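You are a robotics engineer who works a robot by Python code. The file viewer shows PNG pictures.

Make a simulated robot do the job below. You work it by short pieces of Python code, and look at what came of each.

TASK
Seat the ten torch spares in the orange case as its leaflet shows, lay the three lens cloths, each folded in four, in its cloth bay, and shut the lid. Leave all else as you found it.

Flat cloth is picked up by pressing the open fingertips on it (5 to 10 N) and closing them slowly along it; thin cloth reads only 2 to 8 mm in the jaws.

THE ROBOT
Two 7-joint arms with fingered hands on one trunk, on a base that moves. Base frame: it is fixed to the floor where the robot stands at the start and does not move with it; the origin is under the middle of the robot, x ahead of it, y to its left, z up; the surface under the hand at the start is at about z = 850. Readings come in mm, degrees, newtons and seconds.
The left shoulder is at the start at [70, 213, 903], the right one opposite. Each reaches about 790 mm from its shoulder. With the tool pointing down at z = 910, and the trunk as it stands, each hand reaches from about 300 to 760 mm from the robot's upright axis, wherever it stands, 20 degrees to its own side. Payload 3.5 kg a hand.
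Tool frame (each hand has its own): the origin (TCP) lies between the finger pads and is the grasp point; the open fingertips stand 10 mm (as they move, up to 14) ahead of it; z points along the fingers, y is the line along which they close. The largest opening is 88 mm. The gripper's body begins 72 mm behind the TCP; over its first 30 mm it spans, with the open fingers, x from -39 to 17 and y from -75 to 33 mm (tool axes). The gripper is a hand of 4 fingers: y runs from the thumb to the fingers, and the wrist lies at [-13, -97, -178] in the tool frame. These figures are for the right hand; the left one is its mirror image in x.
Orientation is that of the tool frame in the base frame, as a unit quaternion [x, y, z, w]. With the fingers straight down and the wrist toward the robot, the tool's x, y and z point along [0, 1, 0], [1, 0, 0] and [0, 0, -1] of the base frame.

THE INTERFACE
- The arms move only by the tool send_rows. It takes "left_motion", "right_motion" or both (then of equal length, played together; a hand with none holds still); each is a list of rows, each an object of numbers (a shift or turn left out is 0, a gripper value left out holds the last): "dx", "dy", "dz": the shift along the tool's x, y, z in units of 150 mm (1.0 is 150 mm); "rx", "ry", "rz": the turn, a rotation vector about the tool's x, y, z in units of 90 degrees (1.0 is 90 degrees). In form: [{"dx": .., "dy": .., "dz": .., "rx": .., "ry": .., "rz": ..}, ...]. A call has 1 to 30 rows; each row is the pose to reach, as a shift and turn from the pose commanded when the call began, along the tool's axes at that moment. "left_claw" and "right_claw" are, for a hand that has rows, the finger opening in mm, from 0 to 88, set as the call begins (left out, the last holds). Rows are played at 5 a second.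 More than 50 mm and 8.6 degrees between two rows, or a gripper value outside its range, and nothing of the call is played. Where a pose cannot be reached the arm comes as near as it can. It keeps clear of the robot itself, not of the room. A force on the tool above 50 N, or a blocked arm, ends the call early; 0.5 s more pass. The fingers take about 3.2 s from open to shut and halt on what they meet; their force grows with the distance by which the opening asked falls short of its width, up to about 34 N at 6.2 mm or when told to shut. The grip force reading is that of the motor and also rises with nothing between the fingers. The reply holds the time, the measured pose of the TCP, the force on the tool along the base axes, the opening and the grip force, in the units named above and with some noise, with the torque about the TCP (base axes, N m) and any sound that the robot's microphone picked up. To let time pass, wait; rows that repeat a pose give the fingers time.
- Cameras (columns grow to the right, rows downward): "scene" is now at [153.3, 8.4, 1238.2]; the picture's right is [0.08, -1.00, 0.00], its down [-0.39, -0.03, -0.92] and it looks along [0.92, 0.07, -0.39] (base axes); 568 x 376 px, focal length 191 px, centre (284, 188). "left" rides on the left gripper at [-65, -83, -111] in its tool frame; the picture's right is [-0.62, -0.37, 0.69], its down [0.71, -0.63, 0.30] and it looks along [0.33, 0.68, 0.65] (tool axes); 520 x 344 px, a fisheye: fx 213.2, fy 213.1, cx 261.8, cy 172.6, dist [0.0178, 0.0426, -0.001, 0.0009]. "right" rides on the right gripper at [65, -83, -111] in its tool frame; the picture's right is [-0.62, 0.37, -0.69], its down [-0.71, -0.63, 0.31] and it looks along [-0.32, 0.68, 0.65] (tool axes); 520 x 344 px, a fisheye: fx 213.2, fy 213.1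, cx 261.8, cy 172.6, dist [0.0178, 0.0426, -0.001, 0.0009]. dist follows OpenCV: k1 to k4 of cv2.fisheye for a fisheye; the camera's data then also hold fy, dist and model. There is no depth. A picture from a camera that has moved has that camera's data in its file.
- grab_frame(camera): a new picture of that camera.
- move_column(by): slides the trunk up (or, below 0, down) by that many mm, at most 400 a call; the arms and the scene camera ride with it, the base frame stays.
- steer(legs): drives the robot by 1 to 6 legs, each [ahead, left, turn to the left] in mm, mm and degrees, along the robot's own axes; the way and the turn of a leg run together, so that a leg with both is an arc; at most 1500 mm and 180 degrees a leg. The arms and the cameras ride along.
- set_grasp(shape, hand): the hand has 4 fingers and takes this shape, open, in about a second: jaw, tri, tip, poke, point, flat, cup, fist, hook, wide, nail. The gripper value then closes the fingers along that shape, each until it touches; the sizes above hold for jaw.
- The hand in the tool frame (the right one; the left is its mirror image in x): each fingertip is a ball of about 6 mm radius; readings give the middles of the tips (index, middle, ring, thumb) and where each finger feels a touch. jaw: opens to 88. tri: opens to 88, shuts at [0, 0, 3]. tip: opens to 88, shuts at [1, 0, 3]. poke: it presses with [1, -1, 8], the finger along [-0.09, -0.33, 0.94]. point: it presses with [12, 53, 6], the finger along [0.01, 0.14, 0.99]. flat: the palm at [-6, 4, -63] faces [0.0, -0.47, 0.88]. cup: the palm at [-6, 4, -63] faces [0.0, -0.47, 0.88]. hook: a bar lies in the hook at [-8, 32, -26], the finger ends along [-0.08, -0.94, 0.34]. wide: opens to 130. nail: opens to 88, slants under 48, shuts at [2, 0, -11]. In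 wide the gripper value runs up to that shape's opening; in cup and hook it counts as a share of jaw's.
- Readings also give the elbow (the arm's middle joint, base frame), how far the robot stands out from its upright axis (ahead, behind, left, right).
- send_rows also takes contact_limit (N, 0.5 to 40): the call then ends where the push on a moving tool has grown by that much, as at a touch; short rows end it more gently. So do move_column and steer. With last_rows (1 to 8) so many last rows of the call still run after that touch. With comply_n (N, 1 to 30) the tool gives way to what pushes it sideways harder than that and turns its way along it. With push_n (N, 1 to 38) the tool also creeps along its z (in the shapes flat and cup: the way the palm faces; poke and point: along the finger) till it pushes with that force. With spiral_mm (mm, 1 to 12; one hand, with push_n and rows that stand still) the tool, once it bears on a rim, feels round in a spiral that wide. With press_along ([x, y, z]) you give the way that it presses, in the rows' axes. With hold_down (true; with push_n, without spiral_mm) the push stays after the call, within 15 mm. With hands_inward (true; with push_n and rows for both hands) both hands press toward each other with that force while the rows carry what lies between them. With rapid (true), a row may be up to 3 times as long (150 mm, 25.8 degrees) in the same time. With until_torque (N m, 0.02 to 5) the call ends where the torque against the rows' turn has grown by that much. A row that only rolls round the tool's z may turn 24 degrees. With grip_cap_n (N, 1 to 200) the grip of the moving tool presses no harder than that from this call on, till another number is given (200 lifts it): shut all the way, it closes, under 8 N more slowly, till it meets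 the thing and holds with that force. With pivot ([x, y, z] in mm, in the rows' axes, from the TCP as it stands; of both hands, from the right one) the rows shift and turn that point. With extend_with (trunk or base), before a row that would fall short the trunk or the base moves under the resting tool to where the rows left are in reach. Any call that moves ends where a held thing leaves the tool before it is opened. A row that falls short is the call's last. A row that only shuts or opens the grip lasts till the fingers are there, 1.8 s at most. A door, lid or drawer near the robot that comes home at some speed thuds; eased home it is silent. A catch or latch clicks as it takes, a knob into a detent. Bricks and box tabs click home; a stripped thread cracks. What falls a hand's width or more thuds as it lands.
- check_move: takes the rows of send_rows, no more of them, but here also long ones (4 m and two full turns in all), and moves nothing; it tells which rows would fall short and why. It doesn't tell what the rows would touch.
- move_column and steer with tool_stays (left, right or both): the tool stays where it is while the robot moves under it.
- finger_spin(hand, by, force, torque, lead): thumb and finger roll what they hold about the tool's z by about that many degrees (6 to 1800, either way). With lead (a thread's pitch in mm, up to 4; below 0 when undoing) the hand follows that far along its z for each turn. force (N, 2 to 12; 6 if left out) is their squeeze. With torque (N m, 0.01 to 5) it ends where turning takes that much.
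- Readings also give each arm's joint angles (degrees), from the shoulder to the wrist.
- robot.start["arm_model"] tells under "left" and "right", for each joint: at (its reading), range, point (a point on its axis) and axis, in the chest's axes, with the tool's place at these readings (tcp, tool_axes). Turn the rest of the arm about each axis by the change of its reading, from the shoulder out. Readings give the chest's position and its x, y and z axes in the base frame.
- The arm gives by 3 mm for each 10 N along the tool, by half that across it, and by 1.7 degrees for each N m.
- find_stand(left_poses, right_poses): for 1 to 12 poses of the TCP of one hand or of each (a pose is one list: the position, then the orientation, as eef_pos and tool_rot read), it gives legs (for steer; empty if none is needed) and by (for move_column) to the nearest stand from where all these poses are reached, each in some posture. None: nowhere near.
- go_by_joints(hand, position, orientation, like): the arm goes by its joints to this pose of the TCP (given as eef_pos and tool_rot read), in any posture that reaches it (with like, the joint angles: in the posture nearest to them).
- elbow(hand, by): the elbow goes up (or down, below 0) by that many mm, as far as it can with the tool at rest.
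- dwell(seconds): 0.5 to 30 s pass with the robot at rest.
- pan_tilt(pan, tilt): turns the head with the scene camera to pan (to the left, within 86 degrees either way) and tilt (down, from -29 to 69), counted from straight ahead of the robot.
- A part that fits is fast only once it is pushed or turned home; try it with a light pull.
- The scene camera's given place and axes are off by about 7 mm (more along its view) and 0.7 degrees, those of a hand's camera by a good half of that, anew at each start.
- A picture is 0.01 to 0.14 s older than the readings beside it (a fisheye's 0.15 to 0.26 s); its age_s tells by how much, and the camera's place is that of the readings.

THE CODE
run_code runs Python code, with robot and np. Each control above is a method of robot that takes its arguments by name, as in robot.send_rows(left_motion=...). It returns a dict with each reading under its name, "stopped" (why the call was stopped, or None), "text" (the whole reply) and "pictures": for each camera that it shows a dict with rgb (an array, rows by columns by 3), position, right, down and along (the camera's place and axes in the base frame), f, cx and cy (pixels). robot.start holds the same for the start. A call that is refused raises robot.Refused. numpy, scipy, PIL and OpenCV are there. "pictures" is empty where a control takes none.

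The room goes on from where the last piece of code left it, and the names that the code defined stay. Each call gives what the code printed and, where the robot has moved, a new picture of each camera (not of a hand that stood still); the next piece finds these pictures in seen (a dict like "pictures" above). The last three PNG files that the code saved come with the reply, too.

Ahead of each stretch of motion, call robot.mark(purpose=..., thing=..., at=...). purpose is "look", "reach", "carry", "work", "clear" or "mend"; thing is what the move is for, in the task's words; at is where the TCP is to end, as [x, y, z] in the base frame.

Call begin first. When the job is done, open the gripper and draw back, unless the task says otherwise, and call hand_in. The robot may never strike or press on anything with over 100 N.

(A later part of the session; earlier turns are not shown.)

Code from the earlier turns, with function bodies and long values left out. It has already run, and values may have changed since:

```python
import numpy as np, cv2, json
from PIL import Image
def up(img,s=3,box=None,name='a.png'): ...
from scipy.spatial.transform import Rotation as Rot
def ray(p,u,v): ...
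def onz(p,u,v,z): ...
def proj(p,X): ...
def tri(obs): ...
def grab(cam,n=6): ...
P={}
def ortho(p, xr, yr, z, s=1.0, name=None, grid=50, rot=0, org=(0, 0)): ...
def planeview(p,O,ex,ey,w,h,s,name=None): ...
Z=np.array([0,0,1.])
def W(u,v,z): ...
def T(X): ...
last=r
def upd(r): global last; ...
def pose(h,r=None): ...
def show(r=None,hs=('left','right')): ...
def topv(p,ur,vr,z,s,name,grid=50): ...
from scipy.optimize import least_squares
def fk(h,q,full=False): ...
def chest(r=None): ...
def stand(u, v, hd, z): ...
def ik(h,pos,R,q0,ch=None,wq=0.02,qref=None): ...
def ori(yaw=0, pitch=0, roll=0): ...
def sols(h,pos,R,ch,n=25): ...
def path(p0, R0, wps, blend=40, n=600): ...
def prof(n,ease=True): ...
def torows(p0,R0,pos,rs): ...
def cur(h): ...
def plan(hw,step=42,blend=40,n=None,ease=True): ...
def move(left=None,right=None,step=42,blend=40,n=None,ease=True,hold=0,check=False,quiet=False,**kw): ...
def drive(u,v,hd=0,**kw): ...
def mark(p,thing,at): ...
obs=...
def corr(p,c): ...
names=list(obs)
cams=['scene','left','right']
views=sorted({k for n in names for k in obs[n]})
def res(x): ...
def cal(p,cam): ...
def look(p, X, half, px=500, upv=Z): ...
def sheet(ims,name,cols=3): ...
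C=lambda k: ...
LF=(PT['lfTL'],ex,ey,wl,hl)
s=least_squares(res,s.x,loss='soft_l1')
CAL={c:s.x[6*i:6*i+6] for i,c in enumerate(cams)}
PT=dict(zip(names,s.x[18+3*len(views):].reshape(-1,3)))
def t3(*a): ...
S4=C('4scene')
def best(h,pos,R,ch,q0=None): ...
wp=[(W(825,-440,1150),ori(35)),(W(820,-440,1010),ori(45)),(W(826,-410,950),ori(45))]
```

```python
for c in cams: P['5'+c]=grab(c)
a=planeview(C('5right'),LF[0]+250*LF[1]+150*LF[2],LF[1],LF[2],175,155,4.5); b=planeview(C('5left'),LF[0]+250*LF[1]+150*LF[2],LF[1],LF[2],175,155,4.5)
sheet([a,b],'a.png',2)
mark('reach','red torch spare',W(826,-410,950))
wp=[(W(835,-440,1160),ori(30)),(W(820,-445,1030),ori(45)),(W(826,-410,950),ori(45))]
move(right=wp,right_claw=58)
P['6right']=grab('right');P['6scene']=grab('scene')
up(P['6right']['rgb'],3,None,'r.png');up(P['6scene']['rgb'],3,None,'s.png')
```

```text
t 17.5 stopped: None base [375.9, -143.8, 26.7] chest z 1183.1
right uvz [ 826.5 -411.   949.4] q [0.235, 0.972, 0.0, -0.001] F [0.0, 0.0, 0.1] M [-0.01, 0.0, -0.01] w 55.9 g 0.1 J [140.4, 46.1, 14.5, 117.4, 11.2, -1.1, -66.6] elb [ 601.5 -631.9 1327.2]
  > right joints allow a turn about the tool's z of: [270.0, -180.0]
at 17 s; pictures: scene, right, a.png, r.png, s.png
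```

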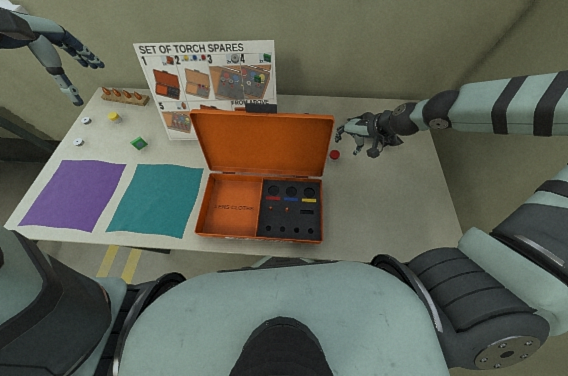

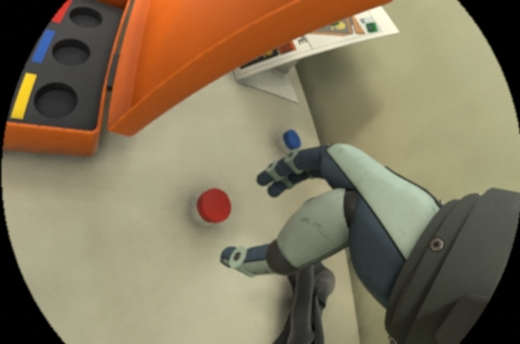

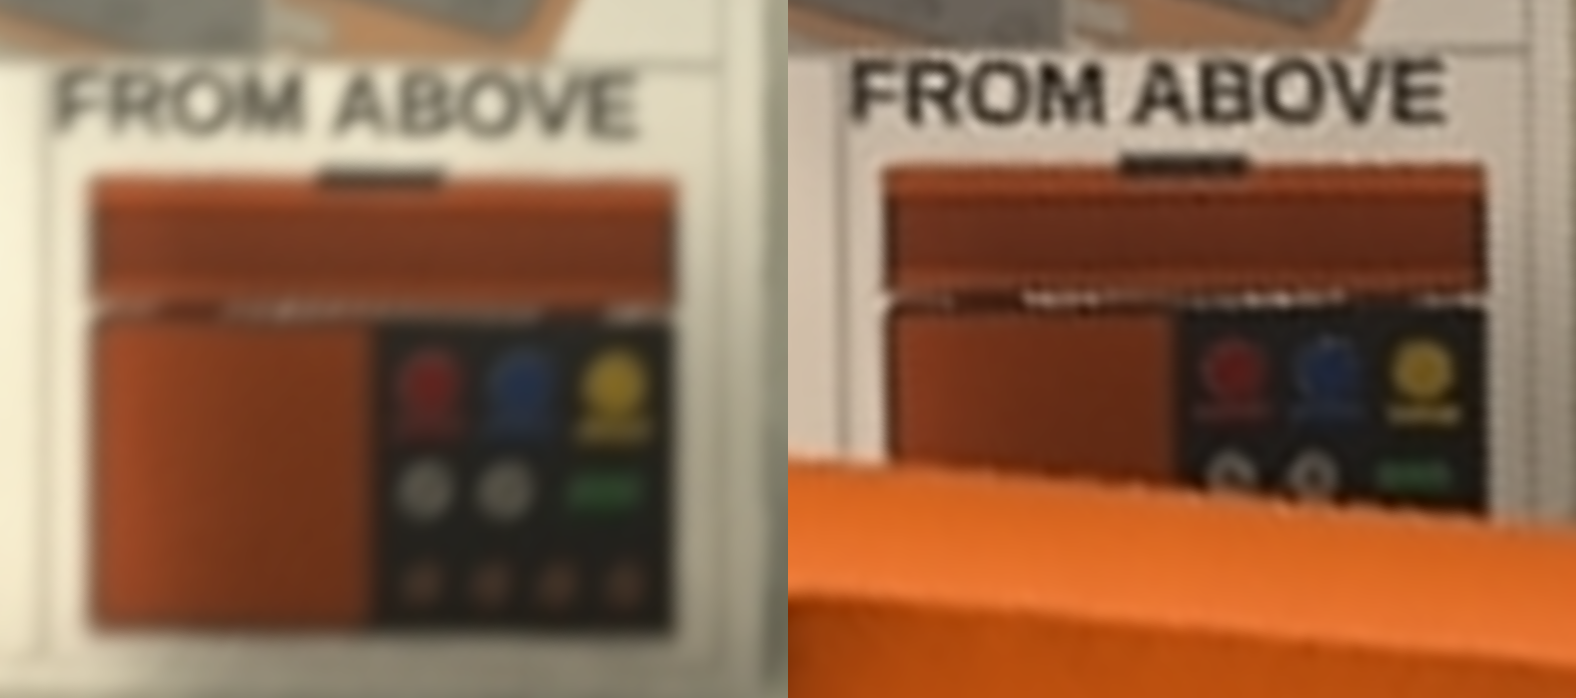

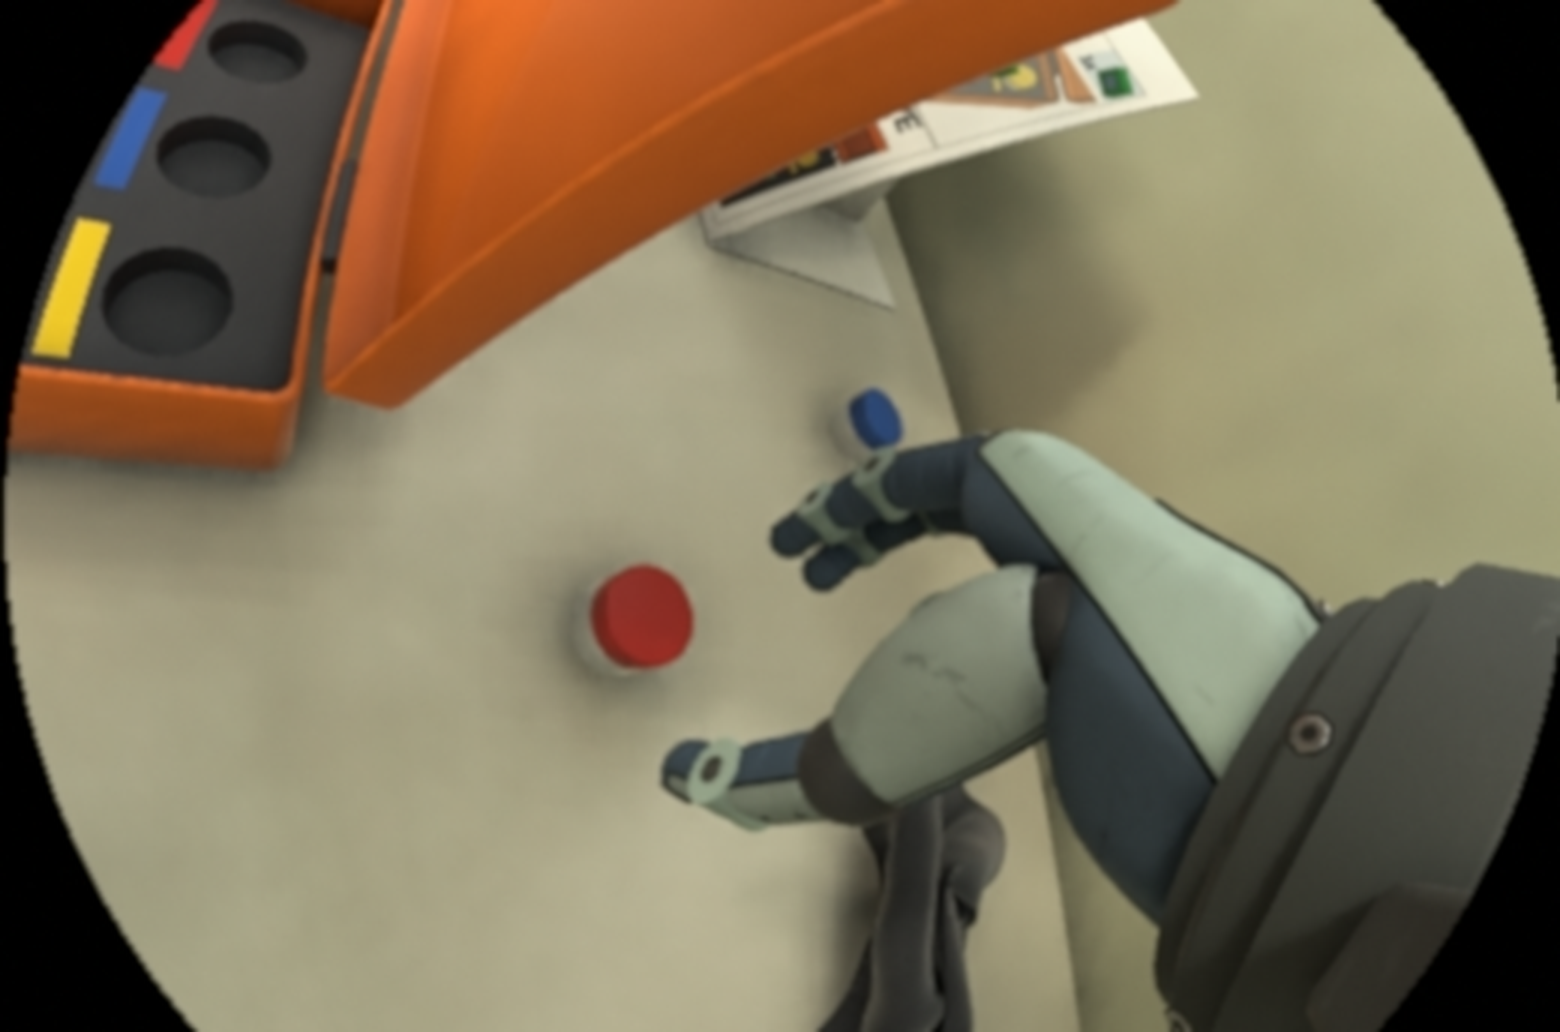

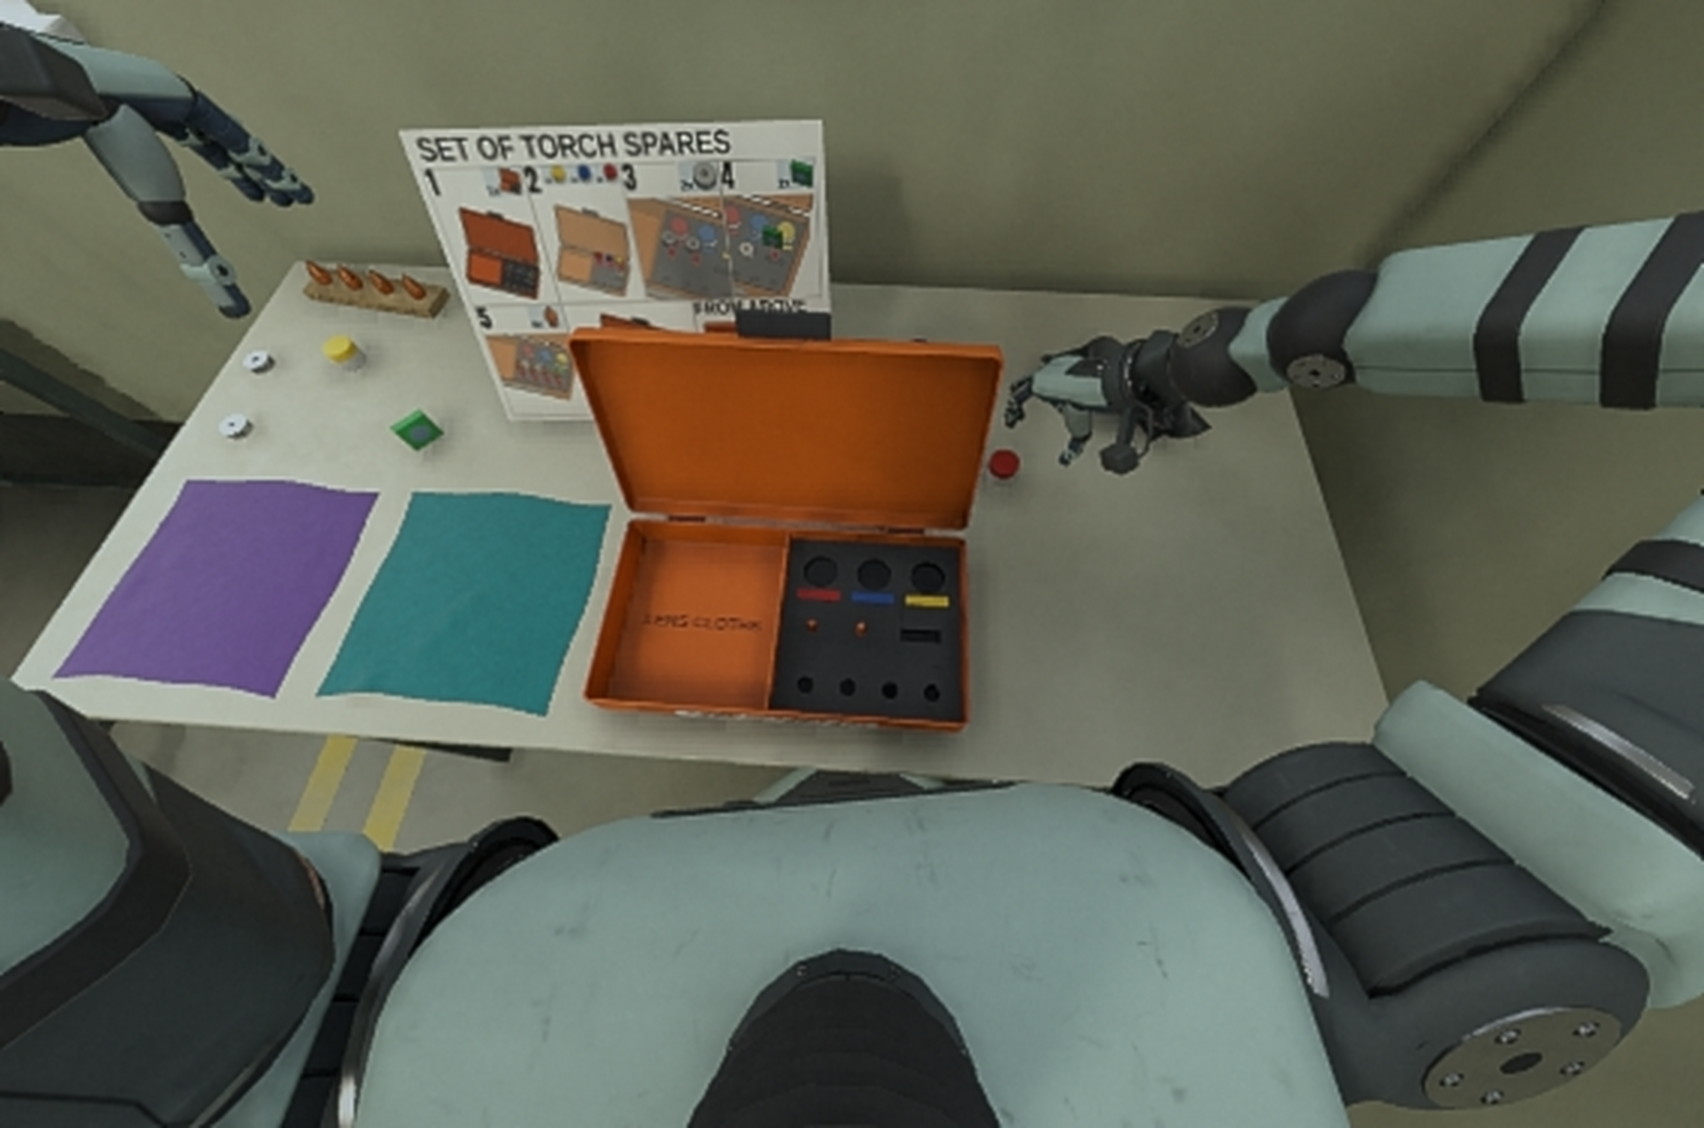

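```python
from scipy.ndimage import map_coordinates, gaussian_filter1d
from scipy.spatial import ConvexHull
def circ(c,r,n=72,R=None):
    a=np.linspace(0,2*np.pi,n,endpoint=False); d=np.stack([np.cos(a),np.sin(a),0*a],-1)*r
    if R is not None: d=R.apply(d)
    return np.array(c)+d
def hull2(p,pts):
    uv=proj(p,pts); return uv[ConvexHull(uv).vertices]   # ccw in (u,v)
def resamp(H,n=90):
    Hc=np.vstack([H,H[:1]]); d=np.r_[0,np.cumsum(np.linalg.norm(np.diff(Hc,axis=0),axis=1))]
    s=np.linspace(0,d[-1],n,endpoint=False); Q=np.stack([np.interp(s,d,Hc[:,k]) for k in (0,1)],-1)
    t=np.roll(Q,-1,0)-np.roll(Q,1,0); t/=np.linalg.norm(t,axis=1)[:,None]
    return Q,np.stack([t[:,1],-t[:,0]],-1)
def sdist(H,E):
    t=np.roll(H,-1,0)-H; L=np.linalg.norm(t,axis=1); ok=L>1e-9; t=t[ok]/L[ok,None]; N=np.stack([t[:,1],-t[:,0]],-1)
    return np.max(((E[:,None,:]-H[ok][None])*N[None]).sum(-1),axis=1)
def edges(F,Q,N,w,thr):
    ts=np.arange(-w,w+.01,0.25); S=Q[:,None,:]+ts[None,:,None]*N[:,None,:]
    v=map_coordinates(F,[S[...,1]-.5,S[...,0]-.5],order=3,mode='nearest')
    g=-gaussian_filter1d(v,2.5,axis=1,order=1)*4   # feature high inside
    i=g.argmax(1); gm=g.max(1); ok=(i>0)&(i<len(ts)-1)&(gm>thr*np.percentile(gm,80))
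    i=np.clip(i,1,len(ts)-2); k=np.arange(len(Q)); a,b,c=g[k,i-1],g[k,i],g[k,i+1]
    t=ts[i]+0.25*0.5*(a-c)/np.minimum(a-2*b+c,-1e-9)
    return (Q+t[:,None]*N)[ok]
def feat(p,kind):
    I=p['rgb'].astype(float); R_,G,B=I[...,0],I[...,1],I[...,2]; Y=.3*R_+.59*G+.11*B
    return {'red':-(G+B)/2+0.3*R_,'blue':-(R_+G)/2+0.3*B,'yel':(R_+G)/2-B,'dark':-Y,'bright':Y,'green':G-(R_+B)/2,'orange':R_-B,'notB':-B,'notR':-R_}[kind]
def fitsil(views,model,x0,ws=(5,3,2,1.5),thr=0.35,prior=None,sel=None):
    x=np.array(x0,float); Fs=[feat(p,k) if isinstance(k,str) else k for p,k in views]
    for w in ws:
        Es=[]
        for (p,_),F in zip(views,Fs):
            E=edges(F,*resamp(hull2(p,model(x))),w,thr)
            if sel is not None: E=E[sel(E)]
            Es.append(E)
        def f(y):
            o=np.concatenate([sdist(hull2(p,model(y)),E) for (p,_),E in zip(views,Es)])
            return o if prior is None else np.r_[o,prior(y)]
        s_=least_squares(f,x,loss='cauchy',f_scale=0.3,diff_step=None,x_scale=1.0); x=s_.x
    return x,round(float(np.median(abs(s_.fun))),2),Es
def overlay(p,X,half,curves=(),dots=(),Es=None,px=600,upv=Z):
    q=look(p,X,half,px,upv); im=np.ascontiguousarray(q['rgb'])
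    for c in curves: cv2.polylines(im,[np.round((proj(q,c)-.5)*16).astype(np.int32)],True,(0,255,0),1,cv2.LINE_AA,4)
    for d in dots: cv2.drawMarker(im,tuple(np.round(proj(q,d)-.5).astype(int).tolist()),(255,0,255),cv2.MARKER_CROSS,10,1)
    if Es is not None:
        for e in Es:
            o,d=ray(p,*e); cv2.circle(im,tuple(np.round(proj(q,o+100*d)-.5).astype(int).tolist()),1,(255,255,0),-1)
    return im
def tips(h,r=None):
    r=r or last; p,R=pose(h,r); return p+R.apply(np.array(r[h+'_fingertips']))
def ball(p,c,r=6):
    d=np.array(c)-p['position']; d/=np.linalg.norm(d); R=Rot.align_vectors([d],[[0,0,1]])[0]; return circ(c,r,36,R)
cap=lambda x:np.vstack([circ(W(x[0],x[1],x[2]),x[3]),circ(W(x[0],x[1],x[2]-x[4]),x[3])])
R6=C('6right')
x,e,Es=fitsil([(R6,'red'),(C('6scene'),'red'),(C('0right'),'red')],cap,[833,-395,884,17,10],prior=lambda y:[(y[4]-10)*0.2]);print(x.round(1),e)
x1,e,Es=fitsil([(R6,'red')],lambda y:cap([y[0],y[1],x[2],y[2],y[3]]),[x[0],x[1],17,10]);print(x1.round(1),e)
ims=[overlay(R6,W(*x[:3]),35,[circ(W(x1[0],x1[1],x[2]),x1[2]),circ(W(x1[0],x1[1],850),x1[2])],Es=Es[0])]
for n in ('pY','pB'):
    y,e,Es=fitsil([(R6,'dark')],lambda y:circ(W(y[0],y[1],880.5),y[2]),[*T(PT[n])[:2],18.5],thr=0.15);print(n,y.round(1),e)
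    ims.append(overlay(R6,PT[n],35,[circ(W(y[0],y[1],880.5),y[2]),circ(W(y[0],y[1],868),y[2])],Es=Es[0]))
tp=tips('right');ims.append(overlay(R6,pose('right')[0],55,[ball(R6,t) for t in tp[[0,1,3]]]))
sheet(ims,'a.png',2)
```

```text
[ 842.2 -394.1  878.9   17.4   11. ] 0.31
[ 842.4 -394.    17.4   11.2] 0.05
pY [ 683.8 -305.    19.6] 0.27
pB [ 686.5 -248.5   18. ] 0.07
at 17 s; pictures: a.png
```

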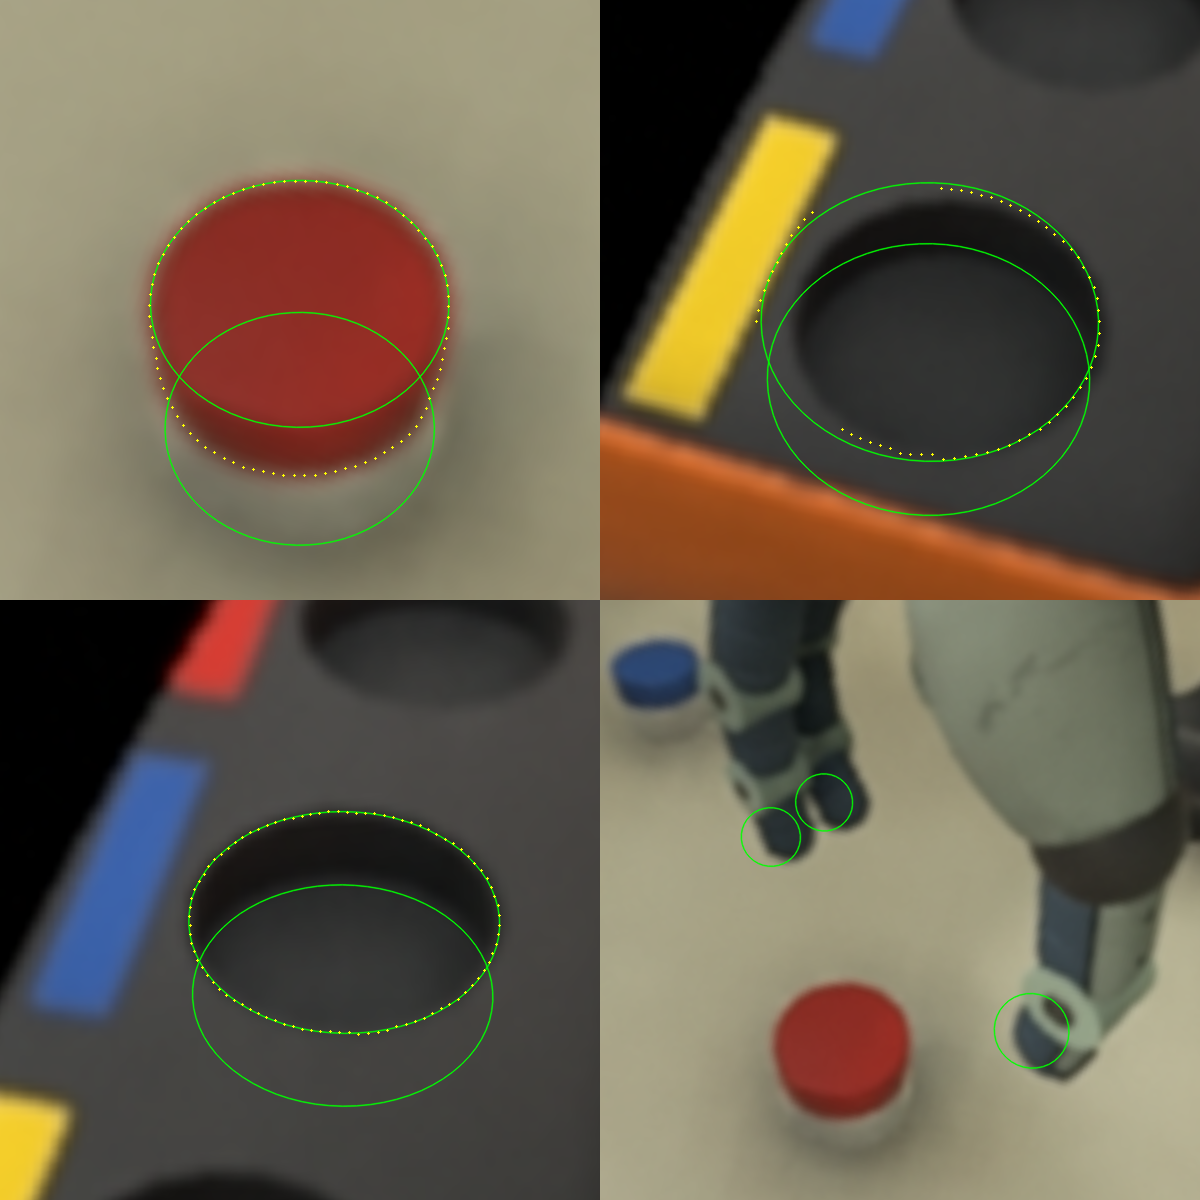

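```python
ims=[]
for h,k in (('left','0left'),('right','0right')):
    r0=robot.start; tp=tips(h,r0)
    for p in (P[k],C(k)):
        ims.append(overlay(p,pose(h,r0)[0],65,[ball(p,t) for t in tp],px=700))
sheet(ims,'a.png',2)
print(last['right_fingertips'])
```

```text
[[7.0, 33.7, 4.5], [-6.9, 34.4, 3.0], [-22.0, -6.3, -45.4], [0.3, -34.7, 2.0]]
at 17 s; pictures: a.png
```

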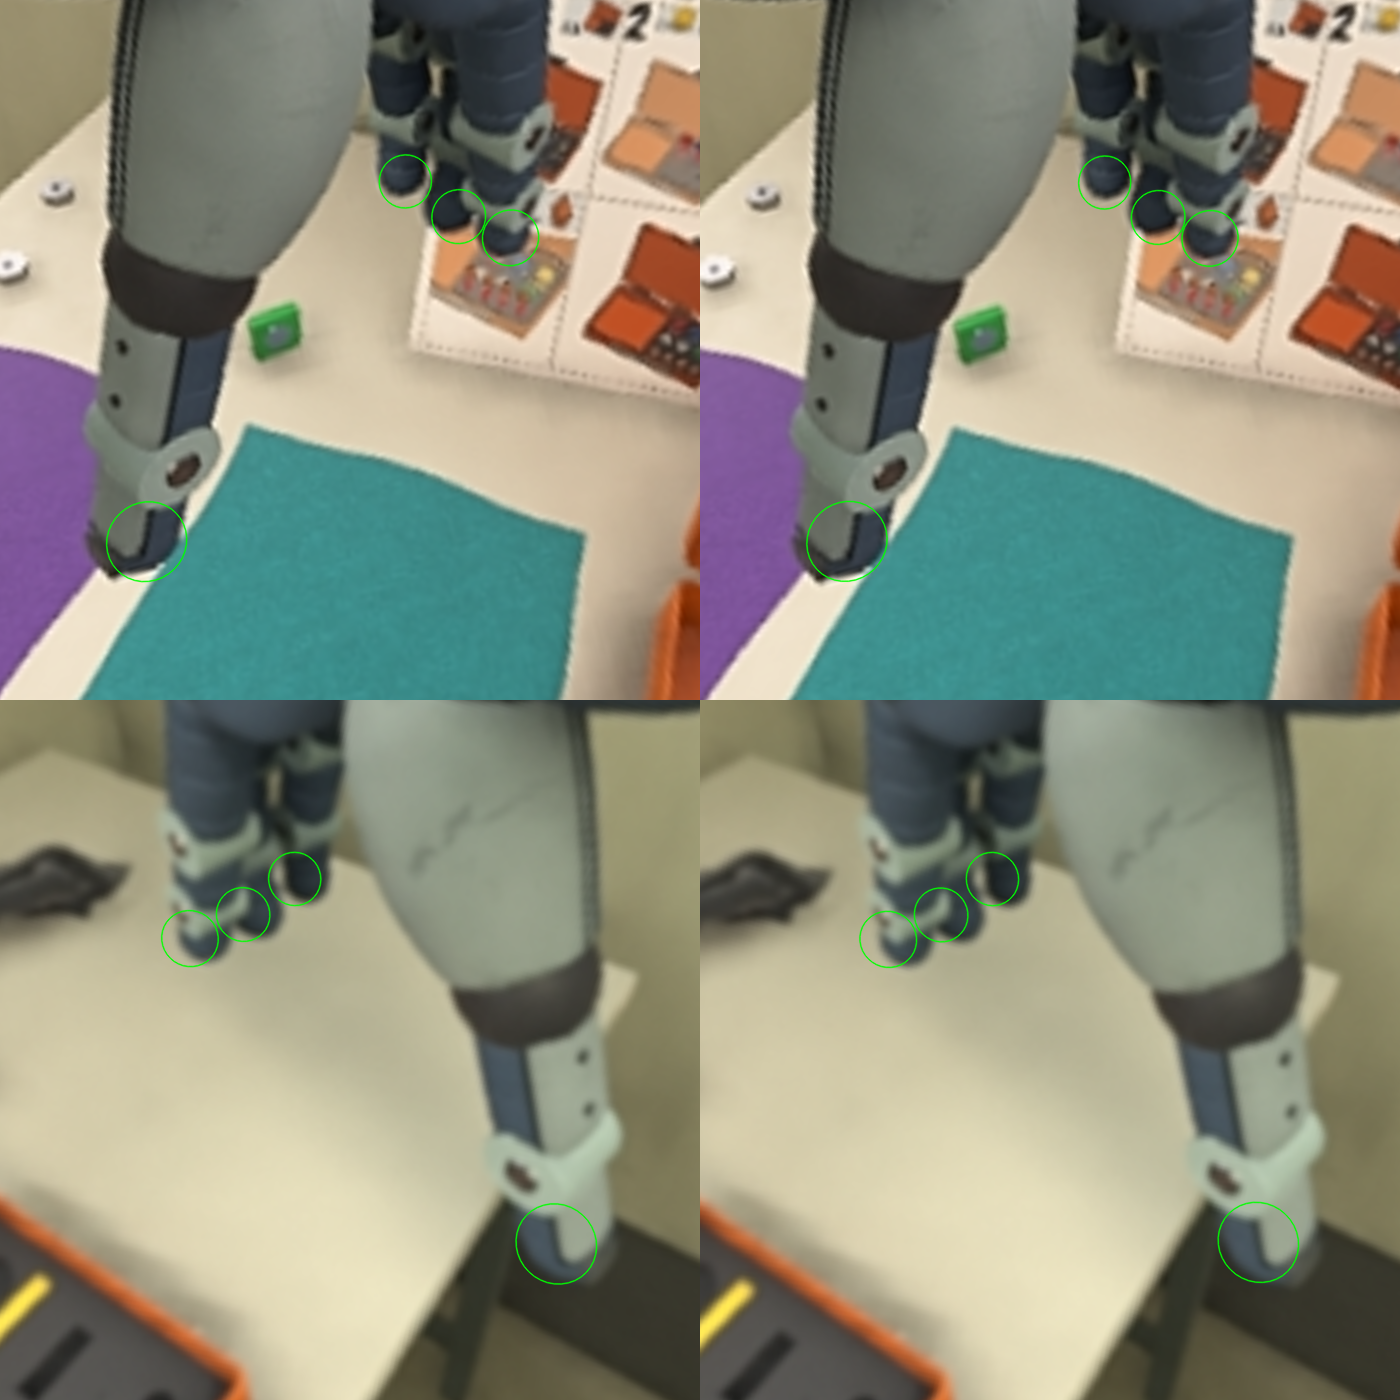

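```python
def back(q,p,u,v):
    o,d=ray(q,u,v); return proj(p,o+100*d)
tipobs=[]
for h,k,px in (('left','0left',[(509,234),(455,211),(404,173),(147,535)]),('right','0right',[(206,241),(258,217),(306,183),(562,544)])):
    p=C(k); q=look(p,pose(h,robot.start)[0],65,700)
    for t,(u,v) in zip(tips(h,robot.start),px): tipobs.append((h,k,t-np.array([0,0,-0.8]),back(q,p,u,v)))
q=look(R6,pose('right')[0],55,600)
for t,(u,v) in zip(tips('right')[[0,1]],[(188,235),(242,203)]): tipobs.append(('right','6right',t-np.array([0,0,-0.8]),back(q,R6,u,v)))
obs['pY']['6right']=(167,301);obs['pB']['6right']=tuple(3*proj(R6,W(686.5,-248.5,880.5)));obs['pR']['6right']=(257,52);obs['lfTR']['6right']=(1199,97);obs['sY']['6right']=(72,289);obs['sB']['6right']=(131,139)
obs['lfTR']['5right']=(230*3,48*3);obs['blue']['5right']=(180*3,173*3);obs['blue']['5left']=(437*3,39.5*3);obs['blue']['6right']=(877,418)
del obs['red']
names=list(obs); views=sorted({k for n in names for k in obs[n]})
def res(x):
    Cc={c:x[6*i:6*i+6] for i,c in enumerate(cams)}; D=x[18:18+6*len(views)].reshape(-1,6); X=x[18+6*len(views):].reshape(-1,3); o=[]
    PP={k:corr(P[k],Cc[k[1:]]+D[j]) for j,k in enumerate(views)}
    for n,Xi in zip(names,X):
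        for k,(u,v) in obs[n].items(): o.append((proj(PP[k],Xi)-np.array([u,v])/3)/(1.0 if n[:3] in('lid','cBR','cBL','cFR','cFL','gre','red','blu') else 0.4))
    for h,k,t,uv in tipobs: o.append((proj(corr(P[k],Cc[h]),t)-uv)/0.9)
    sd=np.array([[1,1,1,.08,.08,.08] if 'scene' in k else [2.5,2.5,2.5,.2,.2,.2] for k in views])
    pr=np.r_[Cc['scene']/[5,5,7,.6,.6,.6],Cc['left']/[2.5,2.5,2.5,.35,.35,.35],Cc['right']/[2.5,2.5,2.5,.35,.35,.35],(D/sd).ravel()]
    return np.r_[np.concatenate(o),pr]
s=least_squares(res,np.r_[np.concatenate([CAL[c] for c in cams]),np.zeros(6*len(views)),np.concatenate([PT[n] for n in names])],loss='soft_l1')
CAL={c:s.x[6*i:6*i+6] for i,c in enumerate(cams)}
print({c:v.round(2) for c,v in CAL.items()},np.sqrt(np.mean(s.fun**2)))
print(dict(zip(views,s.x[18:18+6*len(views)].reshape(-1,6).round(1).tolist())))
PT=dict(zip(names,s.x[18+6*len(views):].reshape(-1,3)))
print({n:T(PT[n]).tolist() for n in names})
R6=C('6right')
print(fitsil([(R6,'red')],lambda y:cap([y[0],y[1],880,y[2],y[3]]),[842,-393,17,10])[:2])
print(fitsil([(R6,'dark')],lambda y:circ(W(y[0],y[1],880.5),y[2]),[686,-247,18],thr=0.15,ws=(3,2,1.5))[:2])
```

```text
{'scene': array([ 1.67, -1.59,  5.15,  0.77, -0.37, -0.23]), 'left': array([ 1.58, -0.49, -0.36,  0.21, -0.08, -0.01]), 'right': array([ 0.64, -3.5 , -2.05, -0.26, -0.43, -0.17])} 0.5098968586979008
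{'0left': [-0.1, 0.9, -2.3, 0.1, -0.0, -0.3], '0right': [0.7, 0.3, 1.2, -0.1, 0.0, -0.0], '0scene': [0.1, -0.3, 0.5, 0.0, 0.0, 0.0], '1scene': [-0.1, 0.2, 0.2, 0.0, 0.0, -0.0], '2scene': [-0.1, 0.1, -0.1, -0.0, -0.0, -0.0], '3left': [-1.4, 0.1, 1.5, -0.0, -0.1, 0.2], '3right': [-1.2, -0.3, 1.7, -0.1, -0.0, 0.0], '3scene': [0.1, -0.0, -0.4, -0.0, -0.0, 0.0], '5left': [-0.1, 0.1, 0.2, -0.0, -0.0, -0.0], '5right': [-1.7, 1.0, 0.6, -0.0, -0.0, -0.1], '6right': [0.6, -0.6, -2.6, -0.0, -0.1, 0.1]}
{'tBR': [761.3, 77.9, 851.6], 'tFR': [510.9, 82.8, 853.5], 'tFL': [513.2, 329.0, 852.8], 'tBL': [763.2, 324.8, 852.7], 'pBR': [760.0, 368.2, 852.1], 'pFR': [509.1, 372.2, 853.1], 'pBL': [762.4, 614.3, 851.3], 'h1': [555.9, -182.3, 883.0], 'h2': [556.7, -224.3, 882.3], 'h3': [556.5, -266.4, 882.4], 'h4': [556.9, -308.5, 882.6], 'sR': [652.8, -186.5, 882.0], 'sB': [653.9, -244.2, 881.9], 'sY': [654.2, -302.3, 881.7], 'pR': [680.6, -185.7, 882.2], 'pB': [681.2, -243.6, 882.5], 'pY': [681.0, -301.8, 882.2], 'slot': [614.6, -296.4, 882.1], 'lfTR': [1066.7, -163.5, 1118.2], 'lfTL': [1023.7, 253.6, 1117.3], 'lfBL': [876.4, 238.3, 855.9], 'w1': [841.4, 589.2, 860.0], 'w2': [947.7, 612.8, 860.9], 'blue': [1008.4, -284.3, 879.3], 'yel': [966.1, 492.3, 877.4], 'green': [841.1, 337.0, 872.4], 'lidTR': [801.5, -341.5, 1089.6], 'lidTL': [801.8, 26.2, 1090.0], 'cBR': [721.8, -340.4, 898.1], 'cBL': [716.7, 26.6, 900.3], 'cFR': [525.7, -339.6, 901.7], 'cFL': [523.9, 26.7, 896.8]}
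(array([ 841.4167142 , -391.00142206,   17.54245177,   11.20587883]), 0.05)
(array([ 682.90201419, -244.24205807,   18.2533502 ]), 0.06)
at 17 s; pictures: none, as the robot has not moved
```

```python
ZERO={'dx':0.0}
def grip(h,w,cap=None,n=2,**kw):
    a={h+'_motion':[dict(ZERO)]*n,h+'_claw':w}
    if cap is not None: a['grip_cap_n']=cap
    r=upd(robot.send_rows(**a,**kw)); show(r,(h,)); print(r[h+'_fingertips']); return r
mark('reach','red torch spare',W(841.4,-391,877.5))
move(right=[(W(841.4,-391,912),None),(W(841.4,-391,877.5),ori(45))],step=22,blend=15)
P['7right']=grab('right',3)
print(fitsil([(C('7right'),'red')],lambda y:cap([y[0],y[1],y[2],17.5,11.2]),[841.4,-391,880])[:2])
up(P['7right']['rgb'],4,(150,120,380,320),'r.png')
```

```text
t 19.7 stopped: None base [375.9, -143.8, 26.7] chest z 1183.8
right uvz [ 841.1 -390.6  877.8] q [0.234, 0.972, 0.0, -0.002] F [0.0, -0.1, -0.1] M [0.02, 0.0, -0.01] w 55.9 g 0.0 J [122.5, 41.8, 19.5, 109.9, 4.2, 5.2, -68.5] elb [ 647.3 -606.3 1283. ]
  > right joints allow a turn about the tool's z of: [250.0, -180.0]
(array([ 841.24984928, -390.41940864,  882.21574451]), 0.05)
at 20 s; pictures: scene, right, r.png
```

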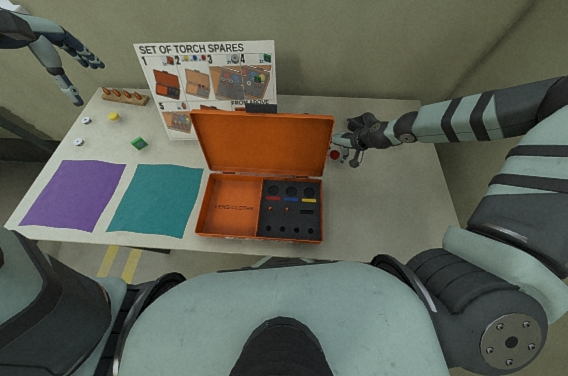

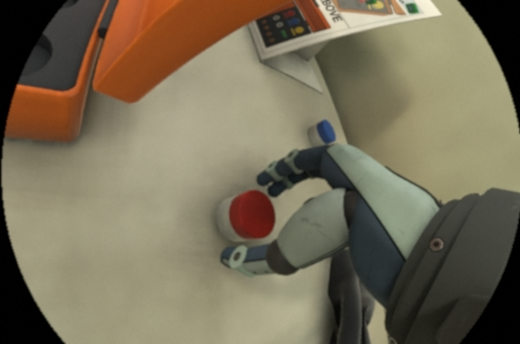

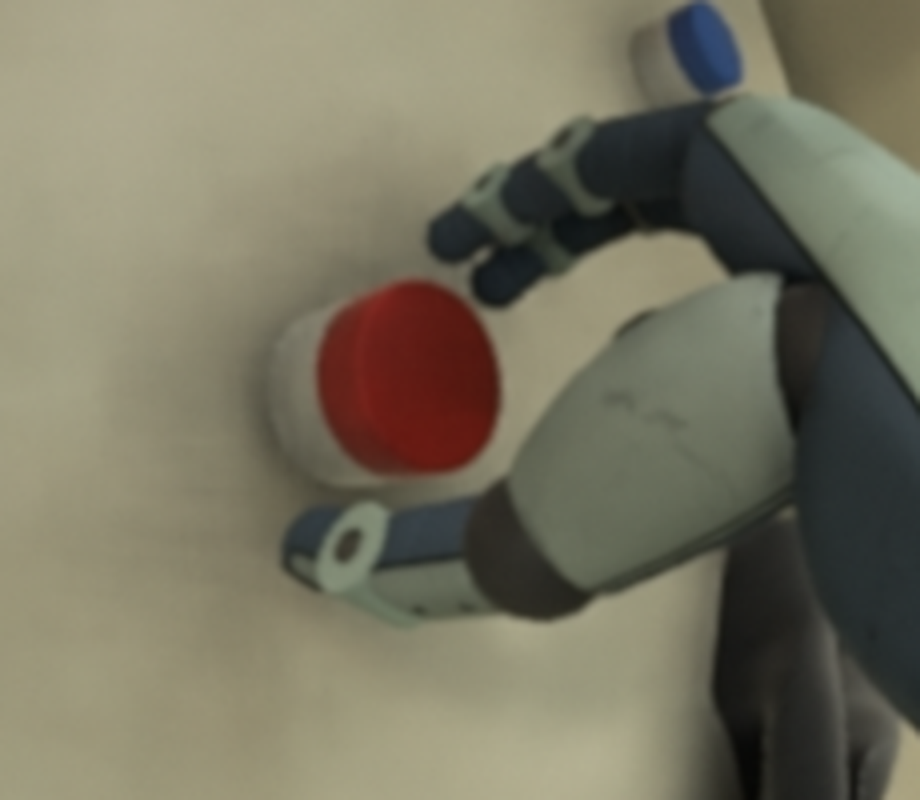

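```python
grip('right',20,cap=12,n=1)
P['8right']=grab('right',4)
R8=C('8right')
body=lambda y:circ(W(y[0],y[1],y[2]),y[3])
x,e,Es=fitsil([(R8,'red')],lambda y:cap([y[0],y[1],y[2],17.5,11.2]),[841.4,-391,882]);print(x,e)
Image.fromarray(overlay(R8,W(*x)-10*Z,40,[circ(W(*x),17.5),circ(W(x[0],x[1],x[2]-30),17)],Es=Es[0],px=800)).save('a.png')
```

```text
t 21.2 stopped: None base [375.9, -143.8, 26.7] chest z 1183.7
right uvz [ 841.1 -390.8  878. ] q [0.234, 0.972, 0.0, -0.002] F [-0.1, -0.2, 0.2] M [0.03, -0.02, -0.01] w 29.3 g 12.5 J [122.6, 41.8, 19.5, 109.9, 4.2, 5.1, -68.5] elb [ 647.3 -606.3 1283. ]
  > right_touch: [[6.4, 18.0, 3.9], [-5.8, 17.2, 3.0], -, [-0.1, -16.6, 3.2]]
  > right joints allow a turn about the tool's z of: [250.0, -180.0]
[[7.0, 20.6, 3.0], [-6.4, 21.2, 2.8], [-21.5, -6.4, -51.3], [0.2, -20.9, 2.1]]
[ 841.53437903 -390.35865244  882.68262281] 0.09
at 21 s; pictures: scene, right, a.png
```

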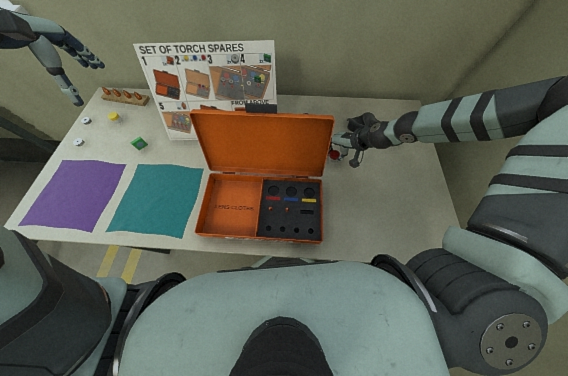

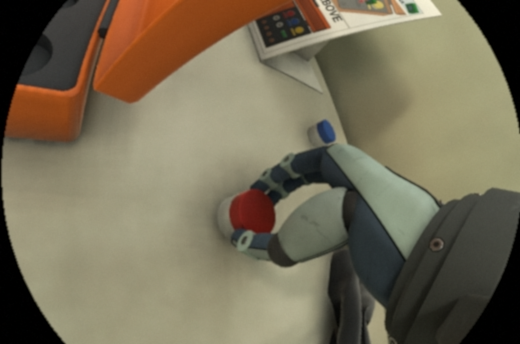

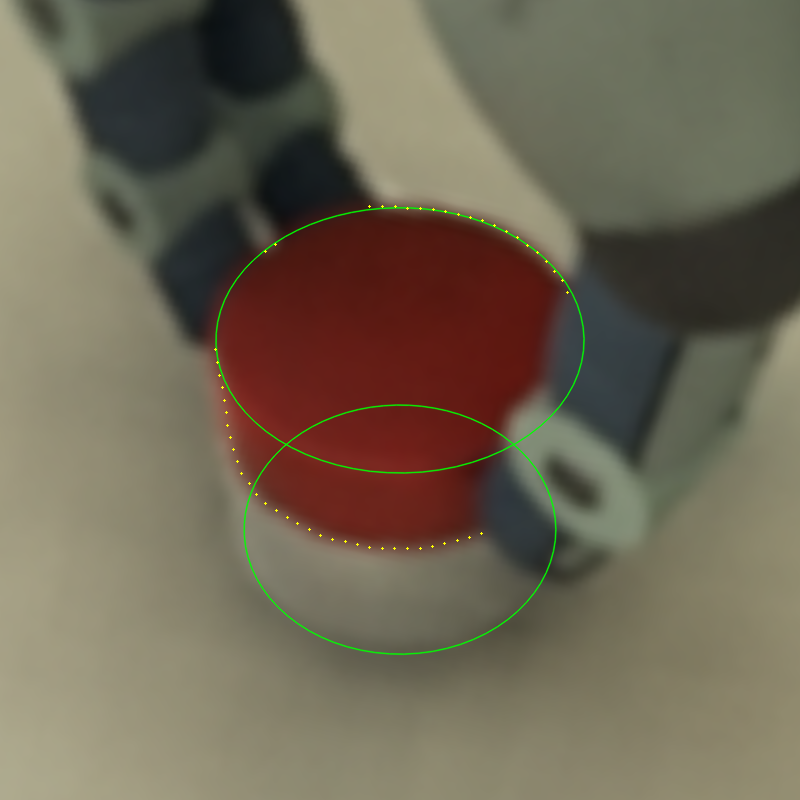

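```python
mark('carry','red torch spare',W(681,-186,895))
wp=[(W(838,-400,925),None),(W(800,-415,955),None),(W(665,-405,958),None),(W(668,-230,955),None),(W(679,-186,932),ori(45))]
move(right=wp,blend=45)
P['9right']=grab('right',6); R9=C('9right')
up(P['9right']['rgb'],3,None,'r.png')
def intool(h,X,r=None):
    p,R=pose(h,r); return R.inv().apply(np.array(X)-p).round(2)
tp=T(pose('right')[0])
x,e,Es=fitsil([(R9,'red')],lambda y:cap([y[0],y[1],y[2],17.5,11.2]),[tp[0],tp[1],tp[2]+4.7],ws=(3,2,1.5));print(x,e,intool('right',W(*x)))
Image.fromarray(overlay(R9,PT['pR']+10*Z,75,[circ(W(*x),17.5),circ(W(x[0],x[1],x[2]-30),17)]+[circ(PT[n],18) for n in('pR','pB','pY')],Es=Es[0],px=1000)).save('a.png')
```

```text
t 22.9 stopped: None base [375.9, -143.8, 26.7] chest z 1183.1
right uvz [ 707.  -405.4  956. ] q [0.236, 0.972, 0.0, -0.002] F [-0.1, -0.2, -0.4] M [0.05, -0.01, 0.0] w 29.0 g 12.1 J [157.5, 57.4, 6.1, 144.0, 21.1, 13.5, -66.0] elb [ 540.8 -680.4 1322.1]
  > right_touch: [[5.9, 16.0, 4.0], [-6.3, 16.8, 2.8], -, [0.9, -18.0, 3.3]]
  > right hand out of reach, approached as far as the arm can: row 6 (row 6: joint 4 at its end (1 is at the shoulder); short by 23.0 mm and 0.0 degrees)
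  > right joints allow a turn about the tool's z of: [0.0, -150.0]
[ 706.8683647  -405.16239853  960.59428642] 0.06 [ 0.31  0.1  -4.59]
at 23 s; pictures: scene, right, r.png, a.png
```

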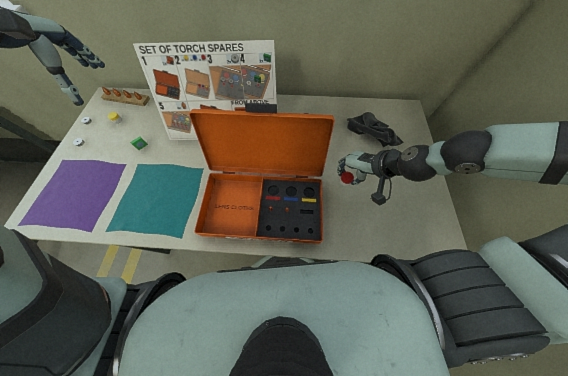

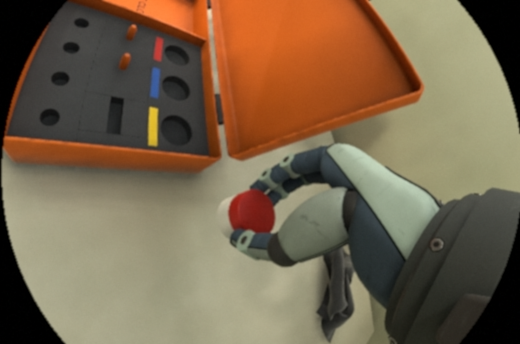

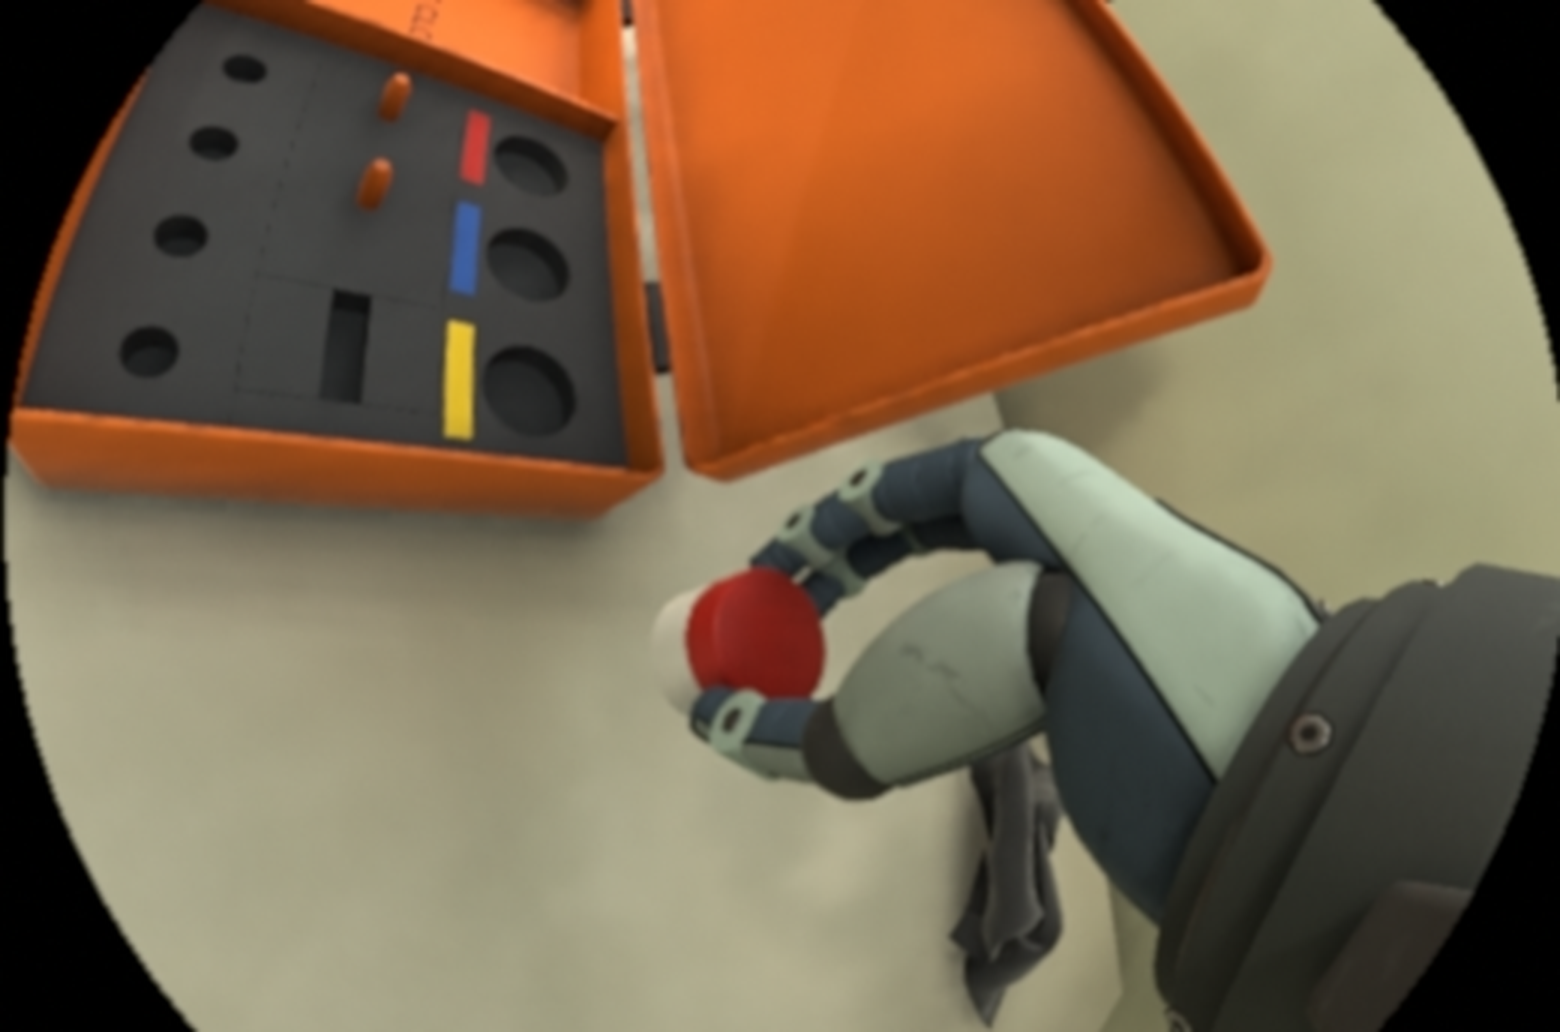

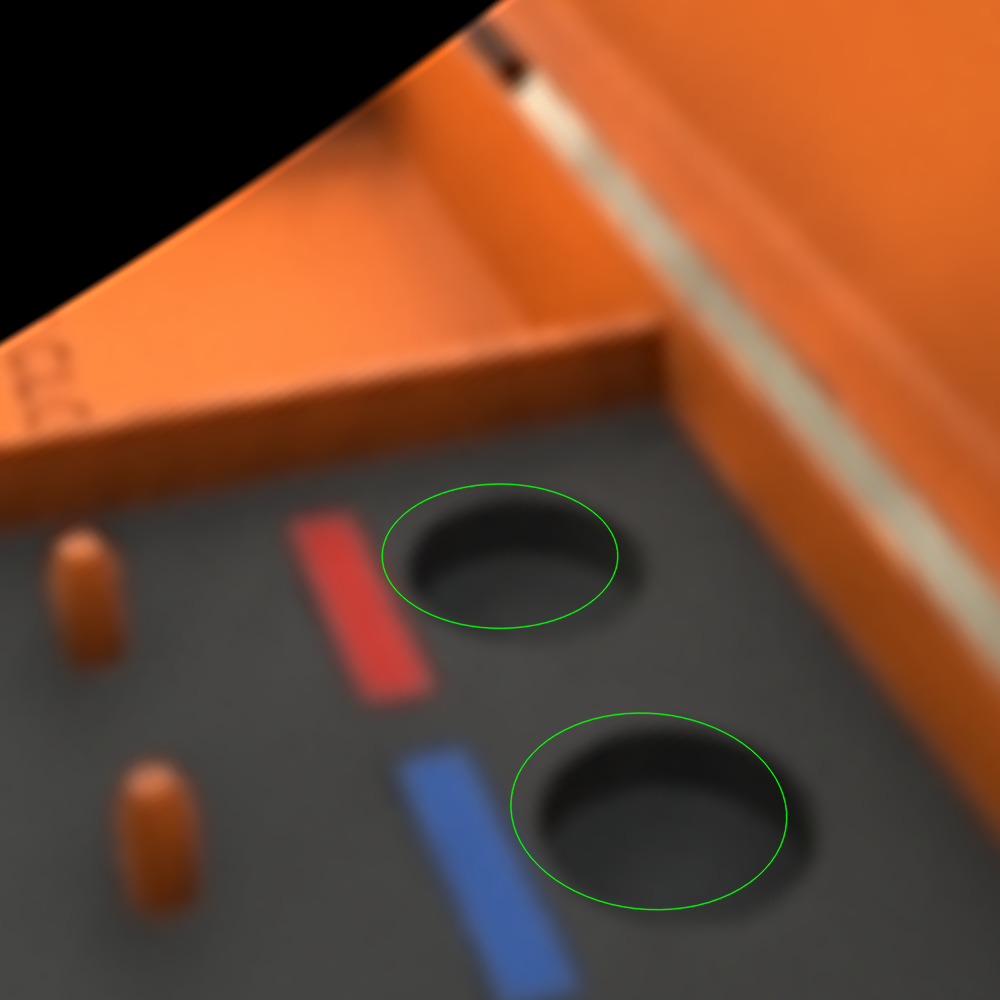

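```python
for n,r0 in (('pR',18),('pB',18),('pY',18),('h1',8),('h2',8),('h3',8),('h4',8)):
    px={'pR':(531,166),'pB':(528,264),'pY':(529,390),'h1':(244,68),'h2':(213,143),'h3':(181,235),'h4':(149,351)}[n]
    c0=T(onz(R9,px[0]/3,px[1]/3,882))
    F=np.minimum(feat(R9,'dark'),0); F=np.maximum(F,-85)
    y,e,Es=fitsil([(R9,F)],lambda y:circ(W(y[0],y[1],882),y[2]),[c0[0],c0[1],r0],thr=0.1,ws=(2.5,2,1.5));print(n,y.round(1),e)
topv(R9,(515,735),(-350,-140),882,5,'a.png',grid=20)
wp=[(W(692,-350,948),ori(68)),(W(678,-260,945),ori(58)),(W(679,-186,932),ori(45))]
move(right=wp,check=True)
```

```text
pR [ 683.2 -190.4   17.8] 0.06
pB [ 683.7 -247.1   17.9] 0.06
pY [ 684.4 -304.1   18.1] 0.05
h1 [ 560.9 -186.7    7.8] 0.06
h2 [ 561.1 -227.9    7.9] 0.05
h3 [ 561.2 -269.3    8.1] 0.02
h4 [ 561.5 -310.8    8.2] 0.03
every row is in reach
right fingertips at the last pose, as now bent (base frame): [[706.0, 52.0, 929.0], [719.0, 45.0, 929.0], [720.0, 17.0, 987.0], [693.0, 12.0, 930.0]]
at 23 s; pictures: scene, a.png
```

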